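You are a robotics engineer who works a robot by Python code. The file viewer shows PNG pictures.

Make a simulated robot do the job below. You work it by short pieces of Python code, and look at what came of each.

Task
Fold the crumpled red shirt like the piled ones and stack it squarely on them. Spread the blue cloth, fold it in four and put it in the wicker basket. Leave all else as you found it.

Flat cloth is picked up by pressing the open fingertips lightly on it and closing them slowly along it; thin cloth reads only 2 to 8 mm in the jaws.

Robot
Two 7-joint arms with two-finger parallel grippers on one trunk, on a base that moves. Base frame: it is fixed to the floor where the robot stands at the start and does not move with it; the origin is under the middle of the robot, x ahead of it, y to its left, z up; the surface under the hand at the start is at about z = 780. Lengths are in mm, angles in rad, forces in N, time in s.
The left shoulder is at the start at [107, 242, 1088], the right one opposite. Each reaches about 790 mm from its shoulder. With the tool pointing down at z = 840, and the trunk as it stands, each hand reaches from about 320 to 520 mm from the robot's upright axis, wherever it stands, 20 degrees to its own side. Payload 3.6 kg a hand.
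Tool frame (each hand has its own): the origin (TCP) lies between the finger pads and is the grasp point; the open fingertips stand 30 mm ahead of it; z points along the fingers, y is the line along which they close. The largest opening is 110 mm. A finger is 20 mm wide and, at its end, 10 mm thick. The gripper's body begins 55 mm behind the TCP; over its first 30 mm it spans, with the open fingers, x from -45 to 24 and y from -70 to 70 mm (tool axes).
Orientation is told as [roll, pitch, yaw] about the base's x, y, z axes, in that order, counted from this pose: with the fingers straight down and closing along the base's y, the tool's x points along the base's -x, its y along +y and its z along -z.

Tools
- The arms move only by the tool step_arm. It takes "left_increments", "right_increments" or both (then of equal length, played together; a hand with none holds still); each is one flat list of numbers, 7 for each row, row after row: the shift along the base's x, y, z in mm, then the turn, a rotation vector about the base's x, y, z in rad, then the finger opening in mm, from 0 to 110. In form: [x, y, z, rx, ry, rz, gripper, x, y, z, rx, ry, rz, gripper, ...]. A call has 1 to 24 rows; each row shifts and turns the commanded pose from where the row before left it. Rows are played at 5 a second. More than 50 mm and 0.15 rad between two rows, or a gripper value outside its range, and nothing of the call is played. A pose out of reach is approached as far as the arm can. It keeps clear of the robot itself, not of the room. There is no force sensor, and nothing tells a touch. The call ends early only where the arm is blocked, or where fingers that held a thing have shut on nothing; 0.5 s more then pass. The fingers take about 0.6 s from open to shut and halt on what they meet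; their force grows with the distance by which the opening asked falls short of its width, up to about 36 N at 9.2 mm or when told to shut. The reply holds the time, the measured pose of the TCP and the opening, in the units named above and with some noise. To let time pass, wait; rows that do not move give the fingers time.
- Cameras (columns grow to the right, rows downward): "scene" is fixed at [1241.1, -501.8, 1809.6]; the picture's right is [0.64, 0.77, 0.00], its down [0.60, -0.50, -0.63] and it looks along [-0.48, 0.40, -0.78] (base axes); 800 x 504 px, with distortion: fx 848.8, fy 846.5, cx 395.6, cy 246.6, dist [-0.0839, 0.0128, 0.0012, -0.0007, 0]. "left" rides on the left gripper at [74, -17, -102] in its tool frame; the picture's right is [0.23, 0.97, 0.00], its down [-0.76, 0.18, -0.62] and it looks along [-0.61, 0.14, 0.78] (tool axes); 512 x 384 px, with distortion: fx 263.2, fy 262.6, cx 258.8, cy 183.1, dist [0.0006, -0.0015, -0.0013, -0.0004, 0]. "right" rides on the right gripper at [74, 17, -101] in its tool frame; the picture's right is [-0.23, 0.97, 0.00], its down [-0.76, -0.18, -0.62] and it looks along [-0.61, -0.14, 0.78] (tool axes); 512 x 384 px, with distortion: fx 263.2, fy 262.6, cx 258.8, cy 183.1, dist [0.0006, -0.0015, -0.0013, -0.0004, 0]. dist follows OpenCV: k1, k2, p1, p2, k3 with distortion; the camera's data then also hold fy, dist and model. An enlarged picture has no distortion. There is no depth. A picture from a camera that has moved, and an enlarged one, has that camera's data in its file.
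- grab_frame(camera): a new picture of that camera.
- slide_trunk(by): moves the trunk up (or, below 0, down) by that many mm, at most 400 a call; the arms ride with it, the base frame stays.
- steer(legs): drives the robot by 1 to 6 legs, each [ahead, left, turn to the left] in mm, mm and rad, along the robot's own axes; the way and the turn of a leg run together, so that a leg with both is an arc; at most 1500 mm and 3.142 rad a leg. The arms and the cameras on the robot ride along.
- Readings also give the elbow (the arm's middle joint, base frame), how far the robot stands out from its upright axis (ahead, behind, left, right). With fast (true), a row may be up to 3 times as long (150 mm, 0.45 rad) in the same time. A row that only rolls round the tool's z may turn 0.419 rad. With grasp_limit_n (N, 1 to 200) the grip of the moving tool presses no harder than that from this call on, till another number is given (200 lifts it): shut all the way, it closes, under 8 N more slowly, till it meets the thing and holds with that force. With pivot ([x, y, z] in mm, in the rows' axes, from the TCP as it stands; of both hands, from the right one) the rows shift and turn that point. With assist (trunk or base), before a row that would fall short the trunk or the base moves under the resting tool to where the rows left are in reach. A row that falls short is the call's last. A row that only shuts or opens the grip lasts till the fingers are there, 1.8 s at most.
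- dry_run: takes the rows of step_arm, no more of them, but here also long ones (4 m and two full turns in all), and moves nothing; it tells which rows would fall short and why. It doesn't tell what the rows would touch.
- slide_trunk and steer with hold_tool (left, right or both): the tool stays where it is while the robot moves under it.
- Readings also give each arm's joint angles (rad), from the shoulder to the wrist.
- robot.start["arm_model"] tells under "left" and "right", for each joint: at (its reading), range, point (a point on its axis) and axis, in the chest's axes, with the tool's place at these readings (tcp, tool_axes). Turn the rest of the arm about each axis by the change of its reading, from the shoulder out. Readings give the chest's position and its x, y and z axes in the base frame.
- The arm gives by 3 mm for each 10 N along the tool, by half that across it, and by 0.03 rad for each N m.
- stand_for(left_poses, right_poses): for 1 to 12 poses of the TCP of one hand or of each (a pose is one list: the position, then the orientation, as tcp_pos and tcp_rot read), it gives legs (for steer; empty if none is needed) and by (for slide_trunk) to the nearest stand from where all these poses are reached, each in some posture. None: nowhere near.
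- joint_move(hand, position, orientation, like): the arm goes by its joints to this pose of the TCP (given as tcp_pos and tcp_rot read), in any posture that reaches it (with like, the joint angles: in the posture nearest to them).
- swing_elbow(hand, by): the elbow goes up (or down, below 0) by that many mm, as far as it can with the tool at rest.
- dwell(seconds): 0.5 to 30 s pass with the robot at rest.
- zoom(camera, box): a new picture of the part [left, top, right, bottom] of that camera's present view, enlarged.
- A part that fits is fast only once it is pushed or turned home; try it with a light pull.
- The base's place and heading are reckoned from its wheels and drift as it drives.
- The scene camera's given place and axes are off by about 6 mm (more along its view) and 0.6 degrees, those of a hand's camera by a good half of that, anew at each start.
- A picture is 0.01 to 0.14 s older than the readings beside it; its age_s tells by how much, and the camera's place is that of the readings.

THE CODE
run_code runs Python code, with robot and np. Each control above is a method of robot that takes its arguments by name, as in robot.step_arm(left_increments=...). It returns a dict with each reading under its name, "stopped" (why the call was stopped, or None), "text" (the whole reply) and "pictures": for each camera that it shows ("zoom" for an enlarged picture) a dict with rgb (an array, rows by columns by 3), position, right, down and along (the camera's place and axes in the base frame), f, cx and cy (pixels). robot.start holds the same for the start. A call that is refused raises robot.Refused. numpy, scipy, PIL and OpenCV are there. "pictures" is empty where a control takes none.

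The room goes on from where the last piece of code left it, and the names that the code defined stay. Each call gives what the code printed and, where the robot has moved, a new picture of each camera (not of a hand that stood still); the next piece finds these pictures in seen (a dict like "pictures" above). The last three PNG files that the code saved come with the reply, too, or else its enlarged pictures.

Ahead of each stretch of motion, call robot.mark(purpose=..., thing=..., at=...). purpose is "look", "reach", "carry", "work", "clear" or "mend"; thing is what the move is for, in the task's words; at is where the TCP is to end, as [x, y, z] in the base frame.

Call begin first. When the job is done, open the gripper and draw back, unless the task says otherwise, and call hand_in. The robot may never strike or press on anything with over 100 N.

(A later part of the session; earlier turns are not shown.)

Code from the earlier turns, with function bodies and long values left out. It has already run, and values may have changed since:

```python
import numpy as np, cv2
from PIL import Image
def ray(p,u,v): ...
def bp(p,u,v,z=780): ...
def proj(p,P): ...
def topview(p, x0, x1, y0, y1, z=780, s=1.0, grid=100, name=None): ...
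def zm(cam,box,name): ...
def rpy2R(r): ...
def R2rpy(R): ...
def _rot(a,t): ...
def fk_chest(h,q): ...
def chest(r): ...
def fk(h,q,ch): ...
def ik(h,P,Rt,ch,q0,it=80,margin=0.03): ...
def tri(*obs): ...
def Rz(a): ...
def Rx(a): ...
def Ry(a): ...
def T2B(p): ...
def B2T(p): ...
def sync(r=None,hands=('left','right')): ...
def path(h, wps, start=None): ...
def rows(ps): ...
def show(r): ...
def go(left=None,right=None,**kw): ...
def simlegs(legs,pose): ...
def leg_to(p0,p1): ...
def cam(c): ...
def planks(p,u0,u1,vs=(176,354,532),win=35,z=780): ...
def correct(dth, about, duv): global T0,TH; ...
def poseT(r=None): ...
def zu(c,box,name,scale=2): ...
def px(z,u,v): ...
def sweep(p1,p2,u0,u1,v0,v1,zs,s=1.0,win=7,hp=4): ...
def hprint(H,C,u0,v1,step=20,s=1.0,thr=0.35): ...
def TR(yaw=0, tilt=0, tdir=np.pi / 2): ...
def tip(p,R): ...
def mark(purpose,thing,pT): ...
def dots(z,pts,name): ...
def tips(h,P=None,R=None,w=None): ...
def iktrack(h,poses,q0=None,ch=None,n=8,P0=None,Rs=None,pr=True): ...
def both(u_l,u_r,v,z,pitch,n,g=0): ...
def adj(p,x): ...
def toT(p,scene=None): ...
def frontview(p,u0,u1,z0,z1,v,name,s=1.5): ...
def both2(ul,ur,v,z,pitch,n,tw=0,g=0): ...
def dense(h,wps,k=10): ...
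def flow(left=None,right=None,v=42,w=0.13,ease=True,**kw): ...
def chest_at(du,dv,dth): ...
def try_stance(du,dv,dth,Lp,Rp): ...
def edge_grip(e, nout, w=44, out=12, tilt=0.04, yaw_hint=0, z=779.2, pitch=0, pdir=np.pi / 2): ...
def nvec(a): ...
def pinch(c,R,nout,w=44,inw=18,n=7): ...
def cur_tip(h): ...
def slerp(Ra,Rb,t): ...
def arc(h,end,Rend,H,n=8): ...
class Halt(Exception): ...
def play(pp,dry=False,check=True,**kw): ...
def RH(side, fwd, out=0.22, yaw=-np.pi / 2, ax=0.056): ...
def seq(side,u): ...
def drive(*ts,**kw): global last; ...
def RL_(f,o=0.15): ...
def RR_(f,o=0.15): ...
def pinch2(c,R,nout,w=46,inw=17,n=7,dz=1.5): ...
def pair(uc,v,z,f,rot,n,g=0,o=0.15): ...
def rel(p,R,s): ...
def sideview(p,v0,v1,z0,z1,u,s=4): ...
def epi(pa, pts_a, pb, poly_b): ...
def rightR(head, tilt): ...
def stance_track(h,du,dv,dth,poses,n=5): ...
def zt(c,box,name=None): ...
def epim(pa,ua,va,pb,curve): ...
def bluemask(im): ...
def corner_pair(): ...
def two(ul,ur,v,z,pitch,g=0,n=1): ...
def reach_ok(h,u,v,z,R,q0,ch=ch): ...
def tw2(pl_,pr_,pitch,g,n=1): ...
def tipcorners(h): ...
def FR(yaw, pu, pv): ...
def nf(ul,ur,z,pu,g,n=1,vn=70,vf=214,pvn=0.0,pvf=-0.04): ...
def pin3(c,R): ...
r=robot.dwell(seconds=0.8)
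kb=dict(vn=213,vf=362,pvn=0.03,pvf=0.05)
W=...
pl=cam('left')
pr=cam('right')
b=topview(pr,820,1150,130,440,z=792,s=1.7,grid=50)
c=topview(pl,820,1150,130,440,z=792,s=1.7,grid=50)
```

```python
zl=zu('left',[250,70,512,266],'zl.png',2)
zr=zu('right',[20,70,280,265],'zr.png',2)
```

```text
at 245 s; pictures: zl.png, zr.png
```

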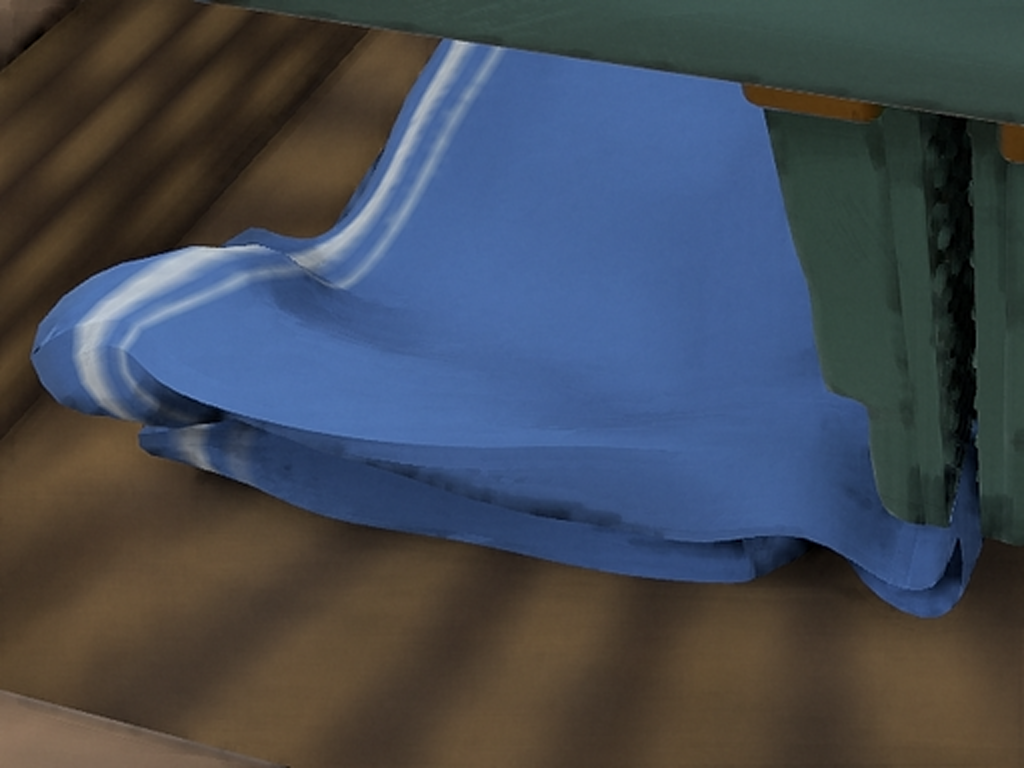

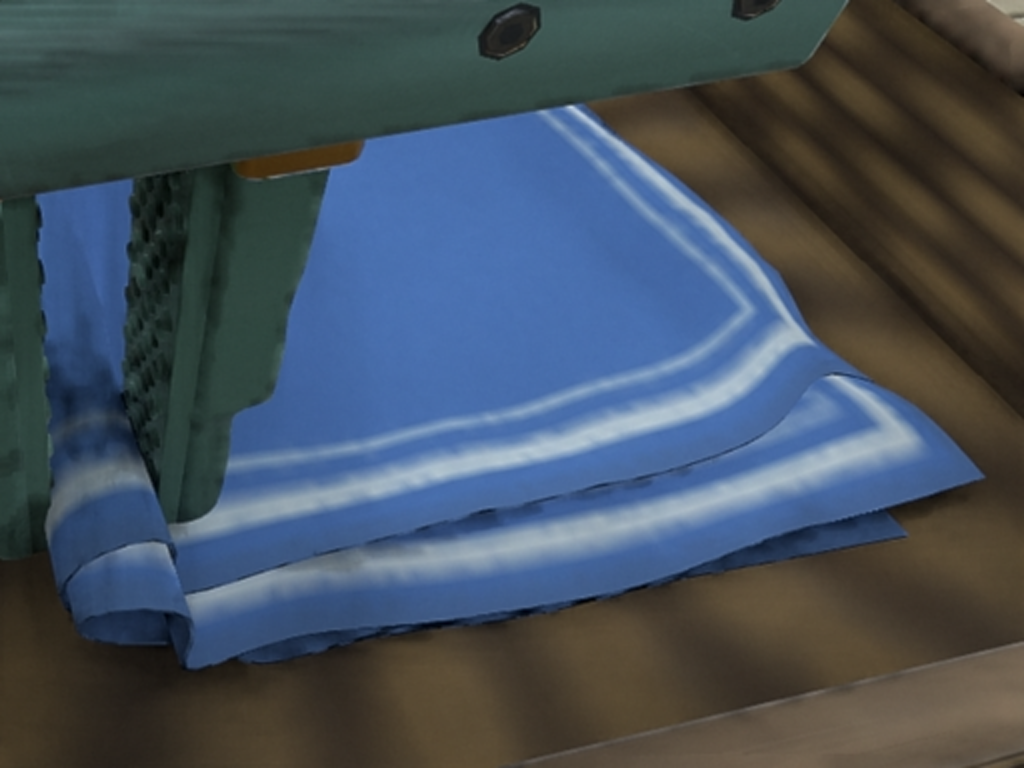

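```python
def nf2(u,z,pu,gl,gr,n=1,**k):
    a=nf(u,u,z,pu,gl,n,**k); return a[0],a[1][:3]+(gr,)
kb=dict(vn=213,vf=362,pvn=0.03,pvf=0.05)
W=[nf2(908,799,0.06,0,0,2,**kb),nf2(907,800,0.03,22,26,2,**kb),nf2(891,801,-0.04,22,26,2,**kb),nf2(893,825,-0.04,30,32,1,**kb),nf2(910,860,-0.02,30,32,1,**kb),nf2(945,885,0.0,20,32,1,**kb),nf2(985,895,0.03,10,32,1,**kb)]
mark('clear','blue cloth',[985,212,925])
try: go(left=[w[0] for w in W],right=[w[1] for w in W])
except Halt as e: print(e)
pl=cam('left'); pr=cam('right')
b=topview(pr,820,1150,130,440,z=795,s=1.7,grid=50)
c=topview(pl,820,1150,130,440,z=795,s=1.7,grid=50)
Image.fromarray(np.hstack([b,c])).save('tv2.png')
```

```text
t=247.2 stopped=None
 left: T[984.6 359.9 925.2] cmdT[984.1 360.5 924.9] w=9.5 q=[ 1.7   0.03 -1.2   0.92  1.98 -2.15 -1.57] elbowT=[ 789.  137. 1063.]
 right: T[984.6 211.2 924.8] cmdT[984.1 212.1 925. ] w=32.3 q=[ 2.15  0.08 -1.88  1.57 -1.74  1.58 -2.2 ] elbowT=[1252.  129. 1181.]
at 247 s; pictures: scene, right, left, tv2.png
```

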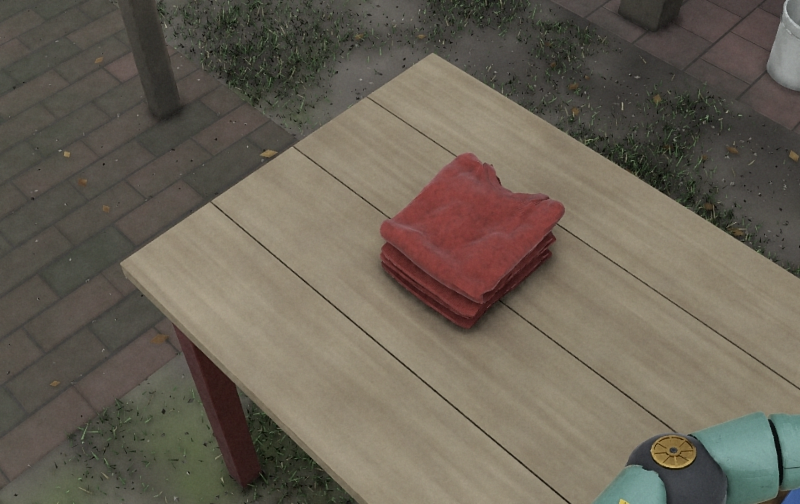

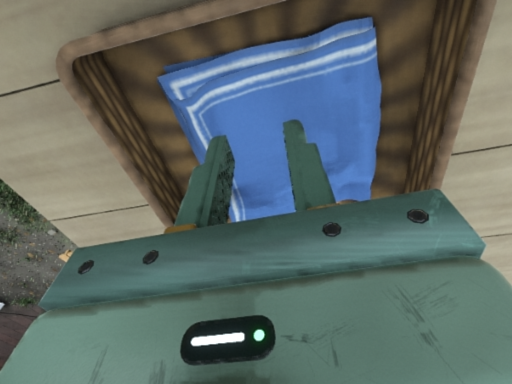

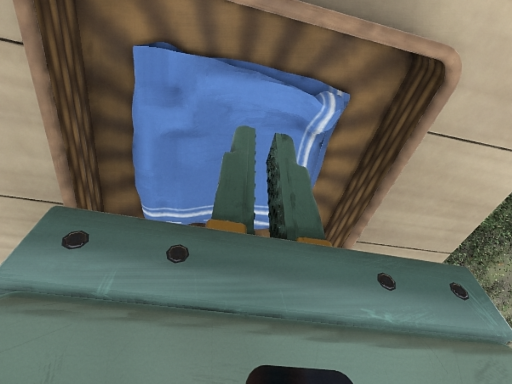

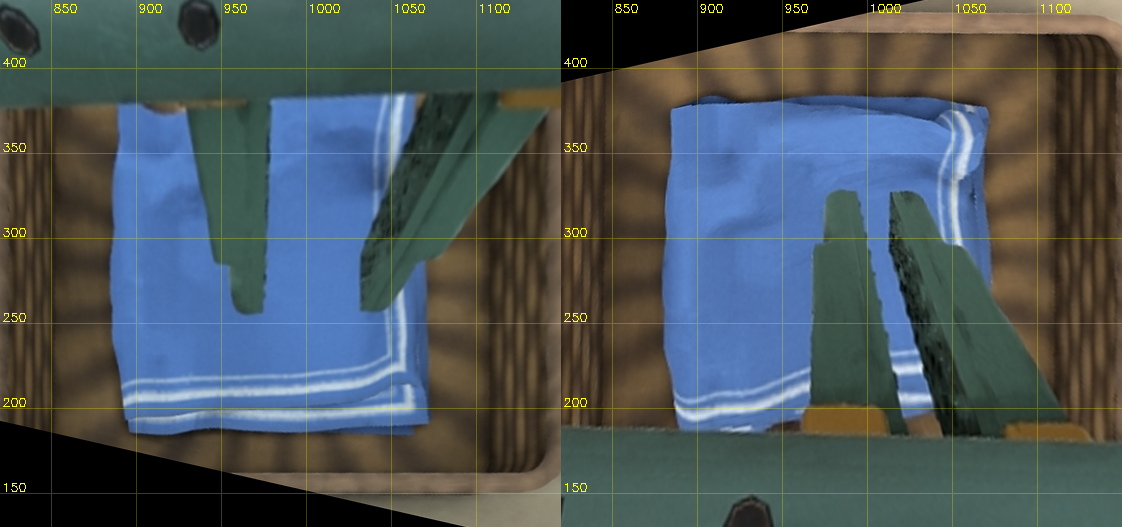

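```python
r=robot.dwell(seconds=1.0)
zl=zu('left',[115,20,375,215],'zl.png',2)
zr=zu('right',[140,5,400,200],'zr.png',2)
```

```text
at 248 s; pictures: scene, zl.png, zr.png
```

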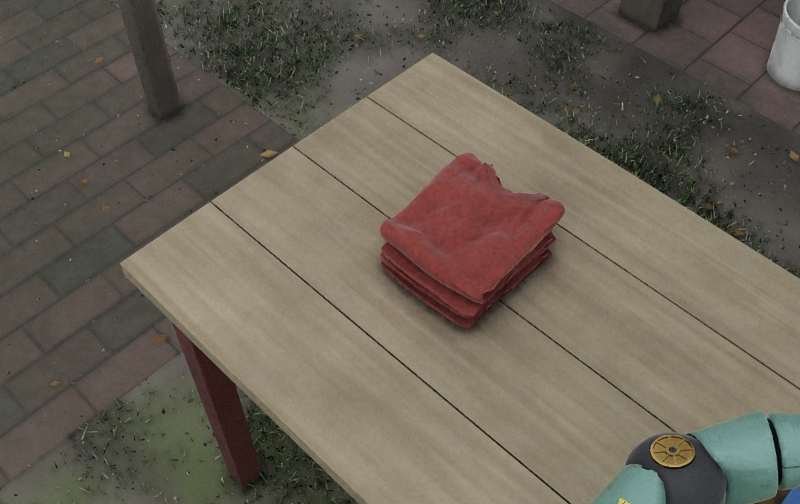

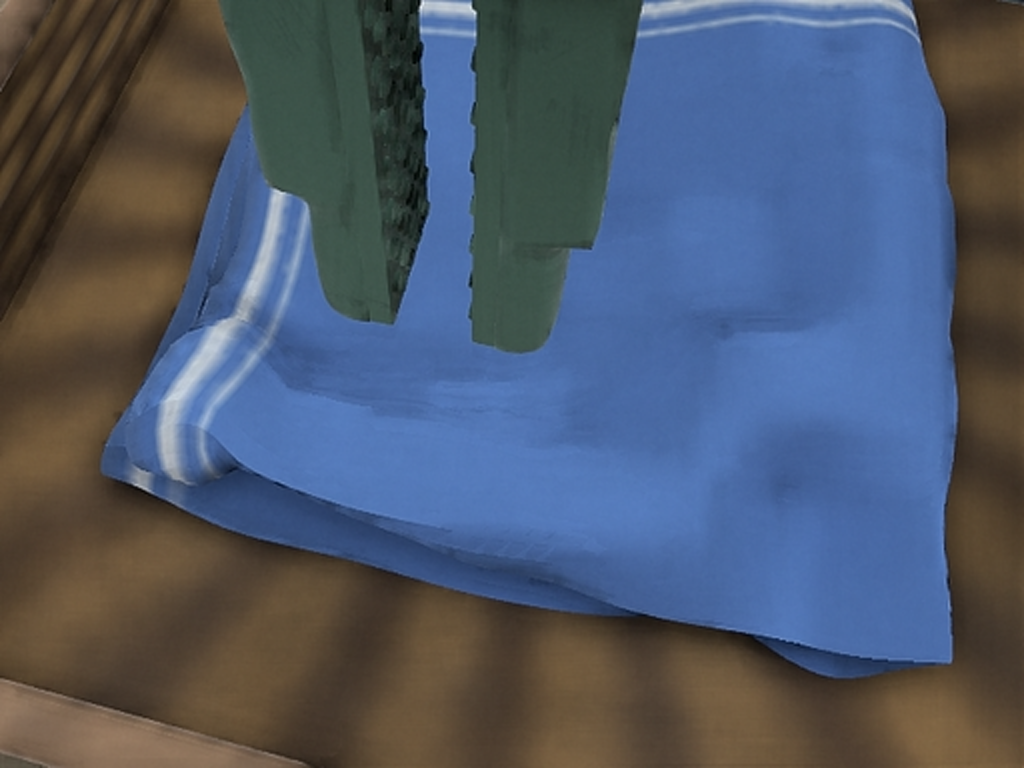

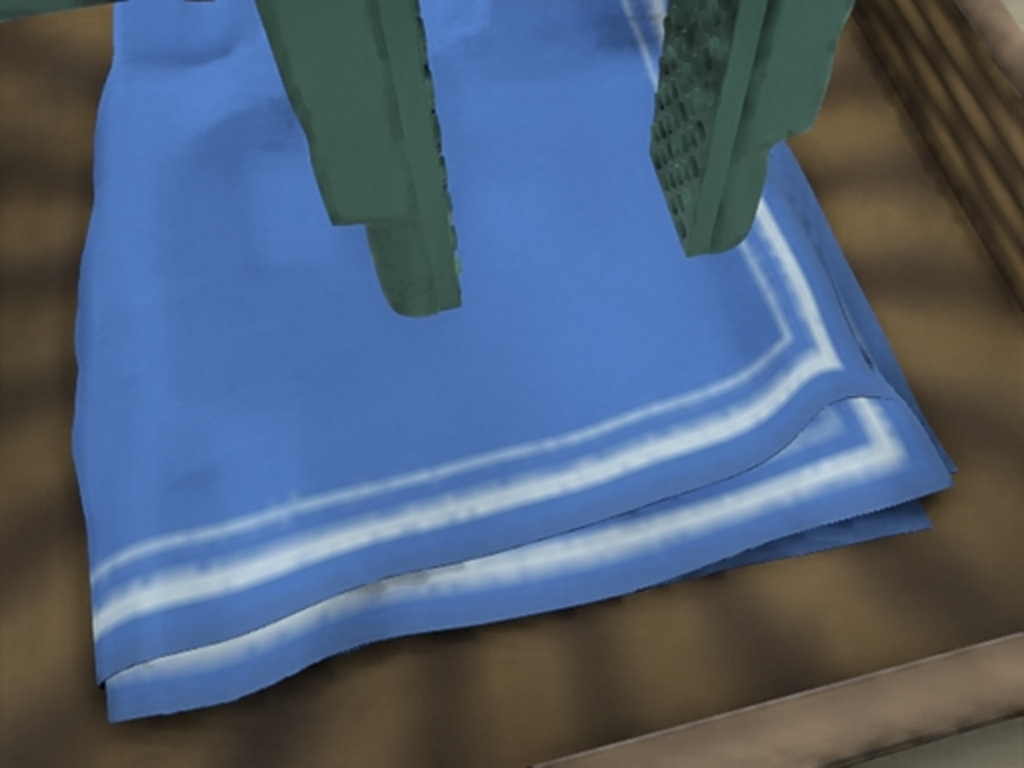

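```python
zr=zu('right',[195,160,315,250],'zr.png',2)
zl=zu('left',[270,65,370,140],'zl.png',2)
print(zl['position'].round(),zr['position'].round())
```

```text
[ 966.  429. 1030.] [ 965.  136. 1023.]
at 248 s; pictures: zr.png, zl.png
```

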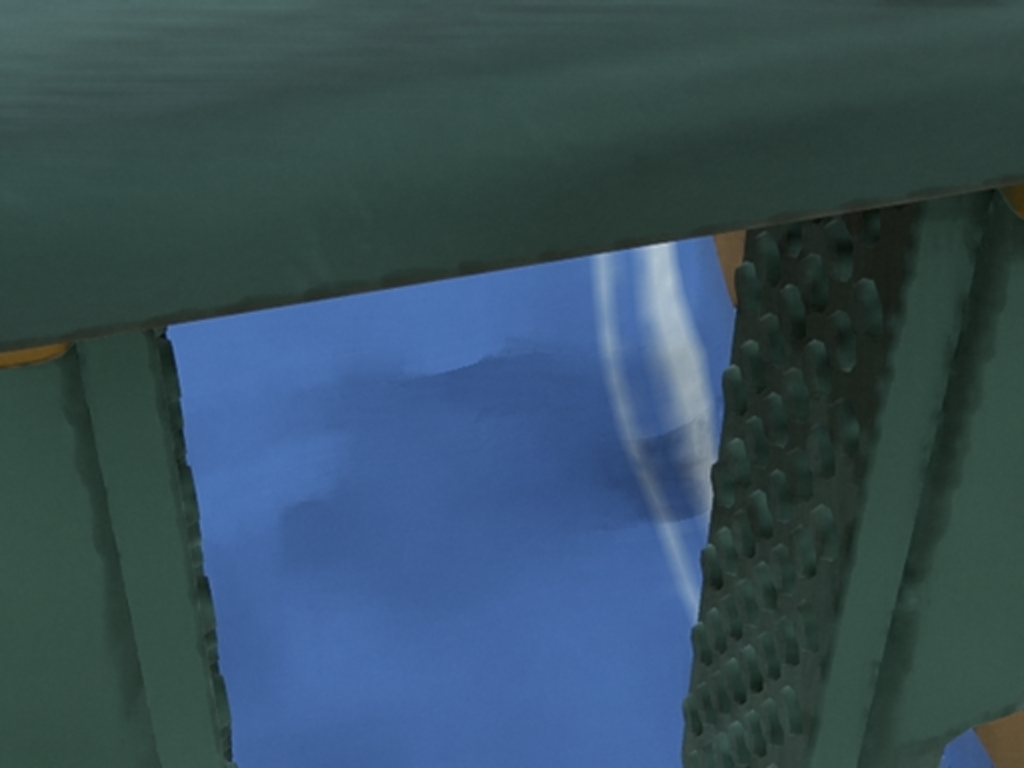

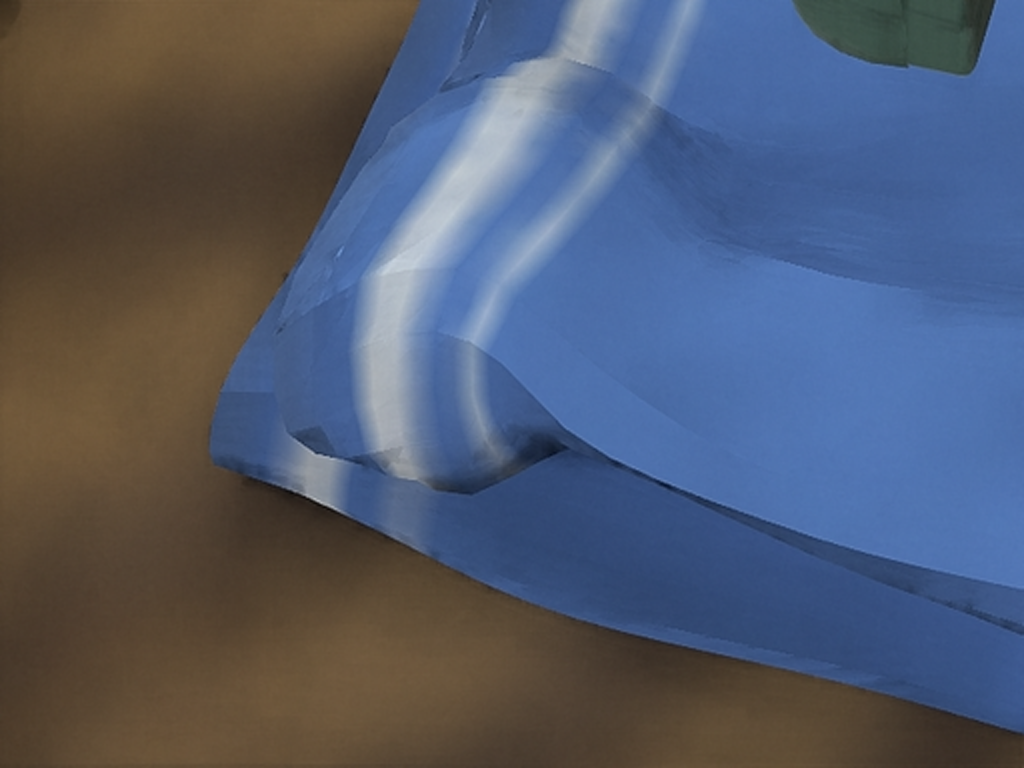

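```python
def LS(p,pu,pv,g,n=1):
    R=FR(-np.pi,pu,pv); return (n,tip(p,R),R,g)
Rr=FR(0,0.0,0.12)
Lw=[LS([975,360,870],0.0,0.1,10,2),LS([966,360,828],-0.02,0.16,10,2),LS([975,361,803],-0.04,0.2,10,2),LS([1000,362,799],-0.04,0.22,10,2),LS([1058,364,798],-0.04,0.25,10,5),
    LS([1066,364,812],-0.03,0.25,10,1),LS([1060,362,850],0.0,0.2,20,1),LS([1040,360,885],0.03,0.14,35,1),LS([1015,358,910],0.05,0.08,50,1)]
Rw=[(4,tip([1060,125,950],Rr),Rr,60),(3,tip([1090,95,975],Rr),Rr,70),(10,None,None,70)]
mark('work','blue cloth',[1058,357,827])
try: go(left=Lw,right=Rw)
except Halt as e: print(e)
zl=zu('left',[115,20,375,215],'zl.png',2)
pr=cam('right'); Q=proj(pr,[[980,290,795]])[0]; print(Q)
```

```text
t=252.2 stopped=None
 left: T[1014.2  354.9  940.2] cmdT[1013.5  355.6  939.9] w=49.8 q=[ 1.71 -0.04 -1.15  0.92  1.93 -2.17 -1.52] elbowT=[ 808.  136. 1065.]
 right: T[1090.7   90.9 1004.8] cmdT[1090.    91.4 1004.8] w=70.3 q=[ 2.4   0.49 -1.73  2.26 -1.7   1.64 -1.92] elbowT=[1376.   75. 1242.]
[355.9555155  158.06995455]
at 252 s; pictures: scene, right, left, zl.png
```

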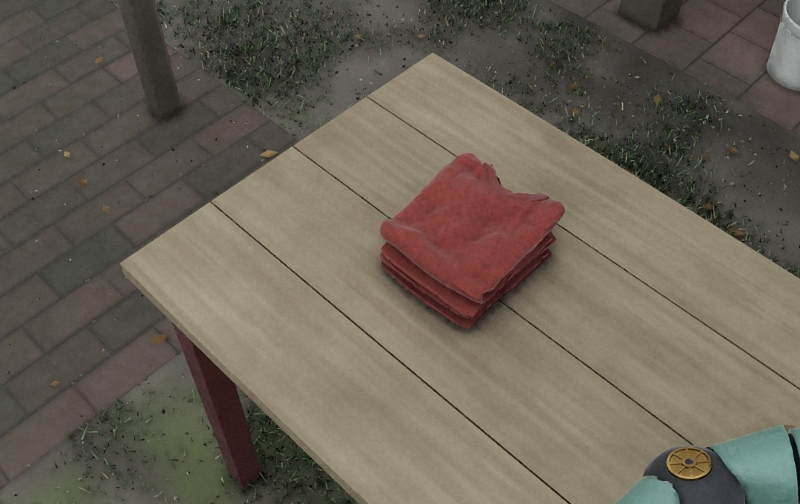

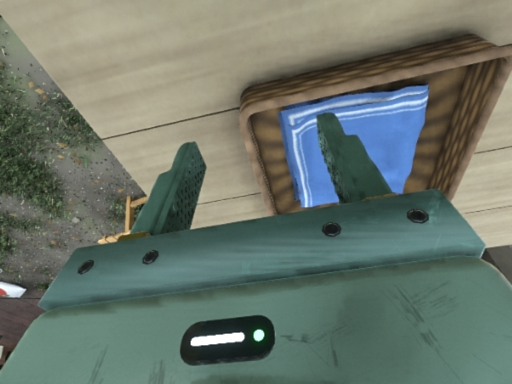

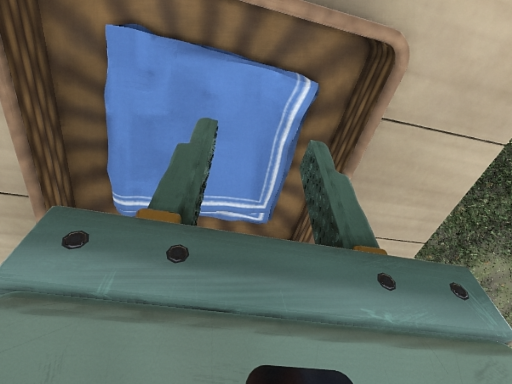

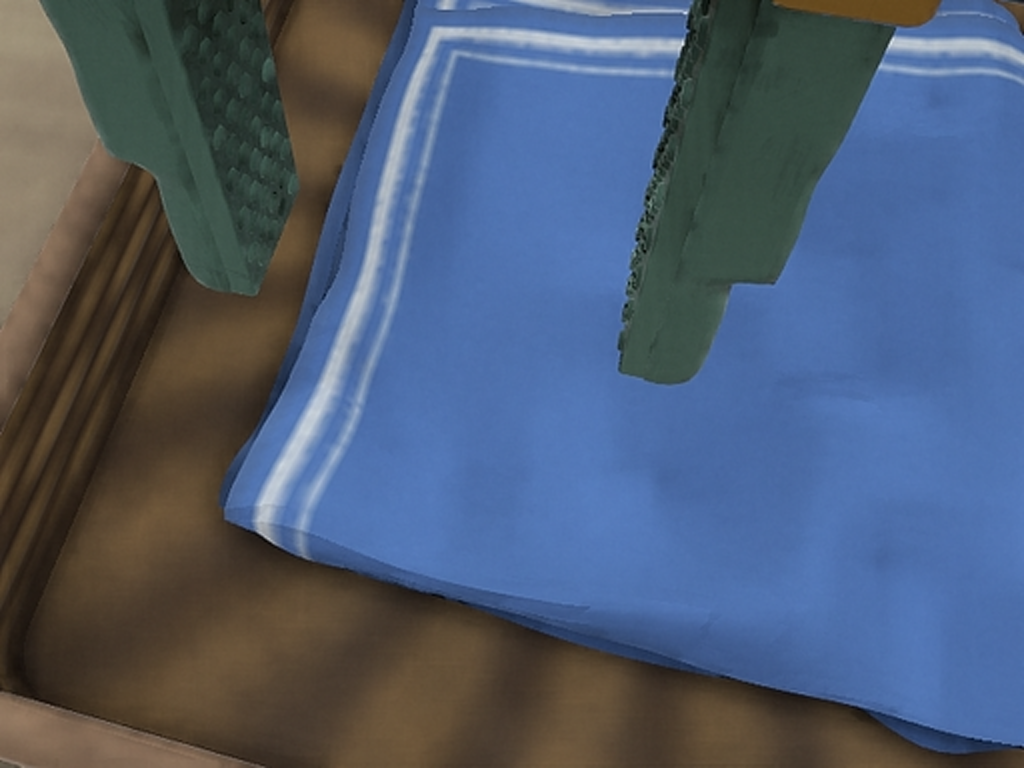

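```python
Lw=[LS([985,335,950],0.04,0.08,60),LS([860,170,985],0.08,0.05,70)]
mark('clear','blue cloth',[858,168,1015])
try: flow(left=Lw)
except Halt as e: print(e)
r=robot.dwell(seconds=1.0)
pr=cam('right'); ps=cam('scene')
zs=zu('scene',[350,130,600,350],'zs.png',1)
zr=zu('right',[230,20,512,230],'zr.png',2)
a=topview(pr,800,1170,110,460,z=795,s=1.6,grid=50); b=topview(ps,170,540,220,570,z=850,s=1.6,grid=50)
Image.fromarray(np.hstack([a,b])).save('tv2.png')
```

```text
t=254.2 stopped=None
 left: T[ 858.3  167.6 1014.5] cmdT[ 857.6  168.5 1014.9] w=69.8 q=[ 1.88  0.74 -1.25  2.07  2.55 -2.23 -0.99] elbowT=[ 582.   72. 1114.]
 right: T[1090.5   90.7 1004.8] cmdT[1090.    91.4 1004.8] w=70.3 q=[ 2.4   0.49 -1.73  2.26 -1.71  1.64 -1.92] elbowT=[1376.   75. 1242.]
at 255 s; pictures: scene, left, zs.png, zr.png, tv2.png
```

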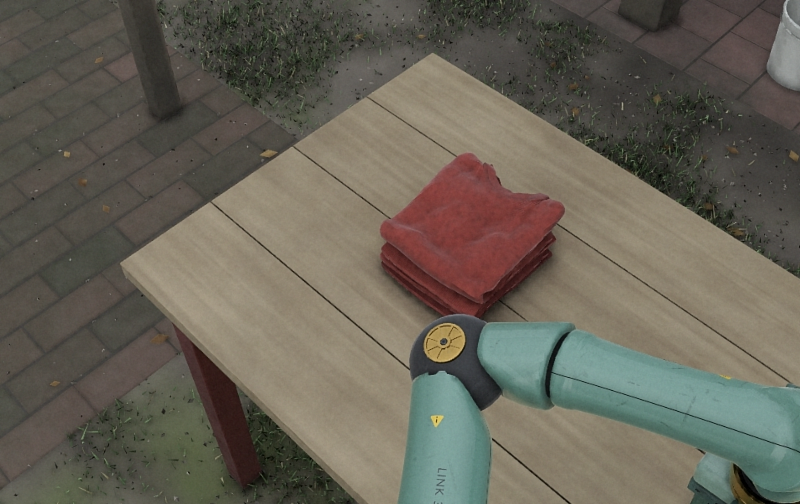

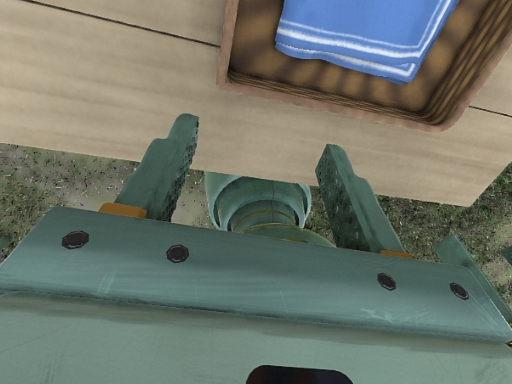

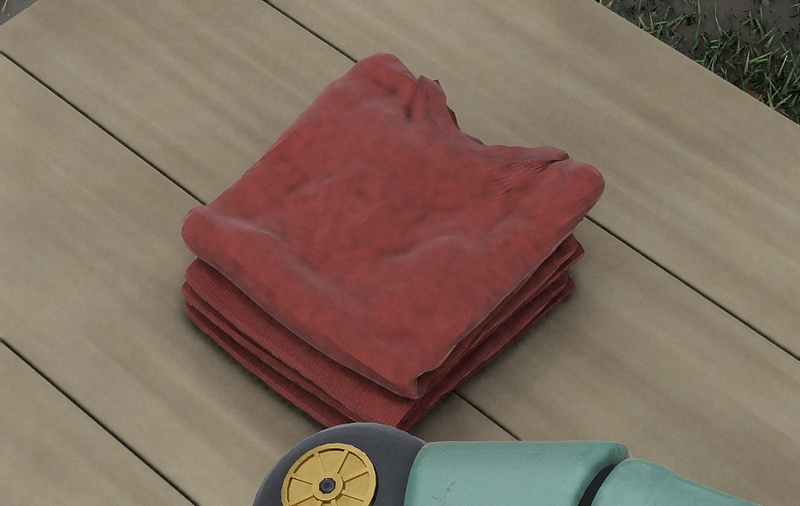

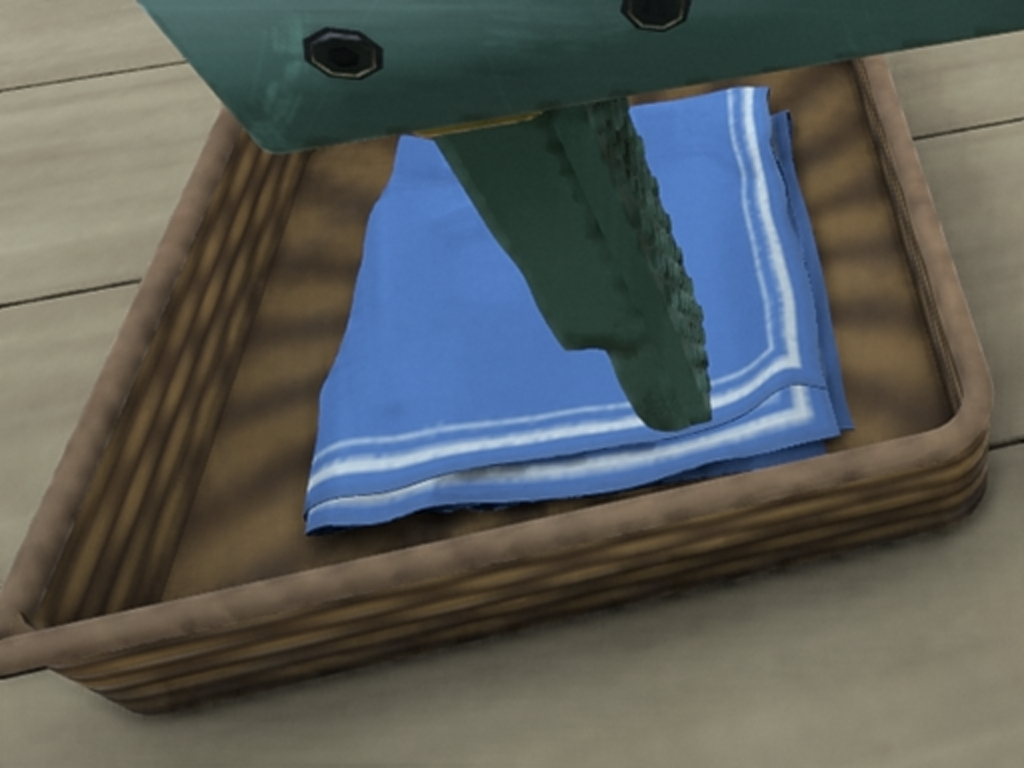

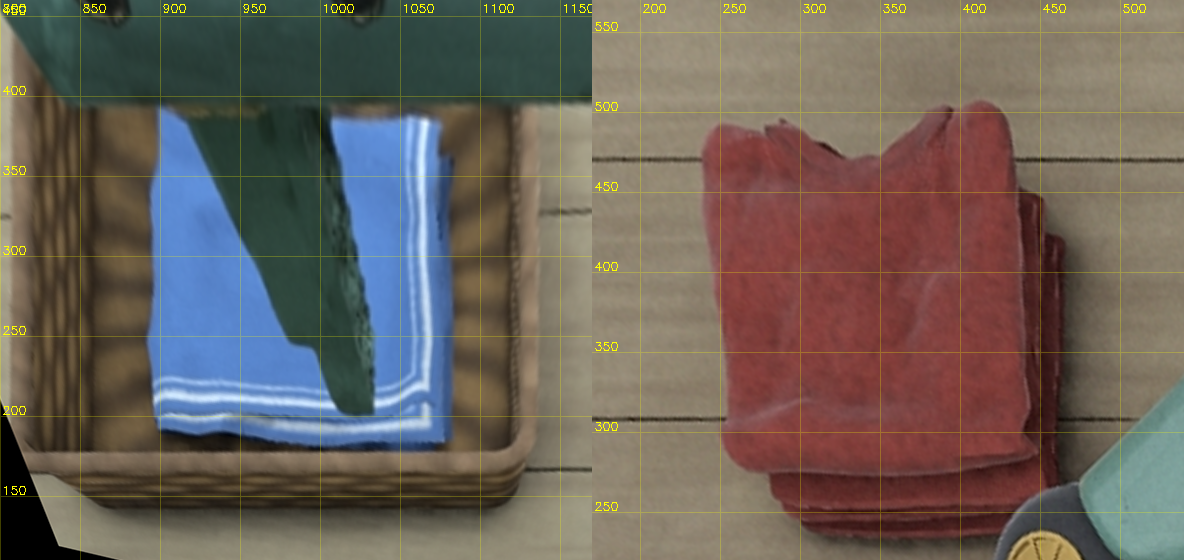

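Request:
hand_in()

```text
Handed in.
```

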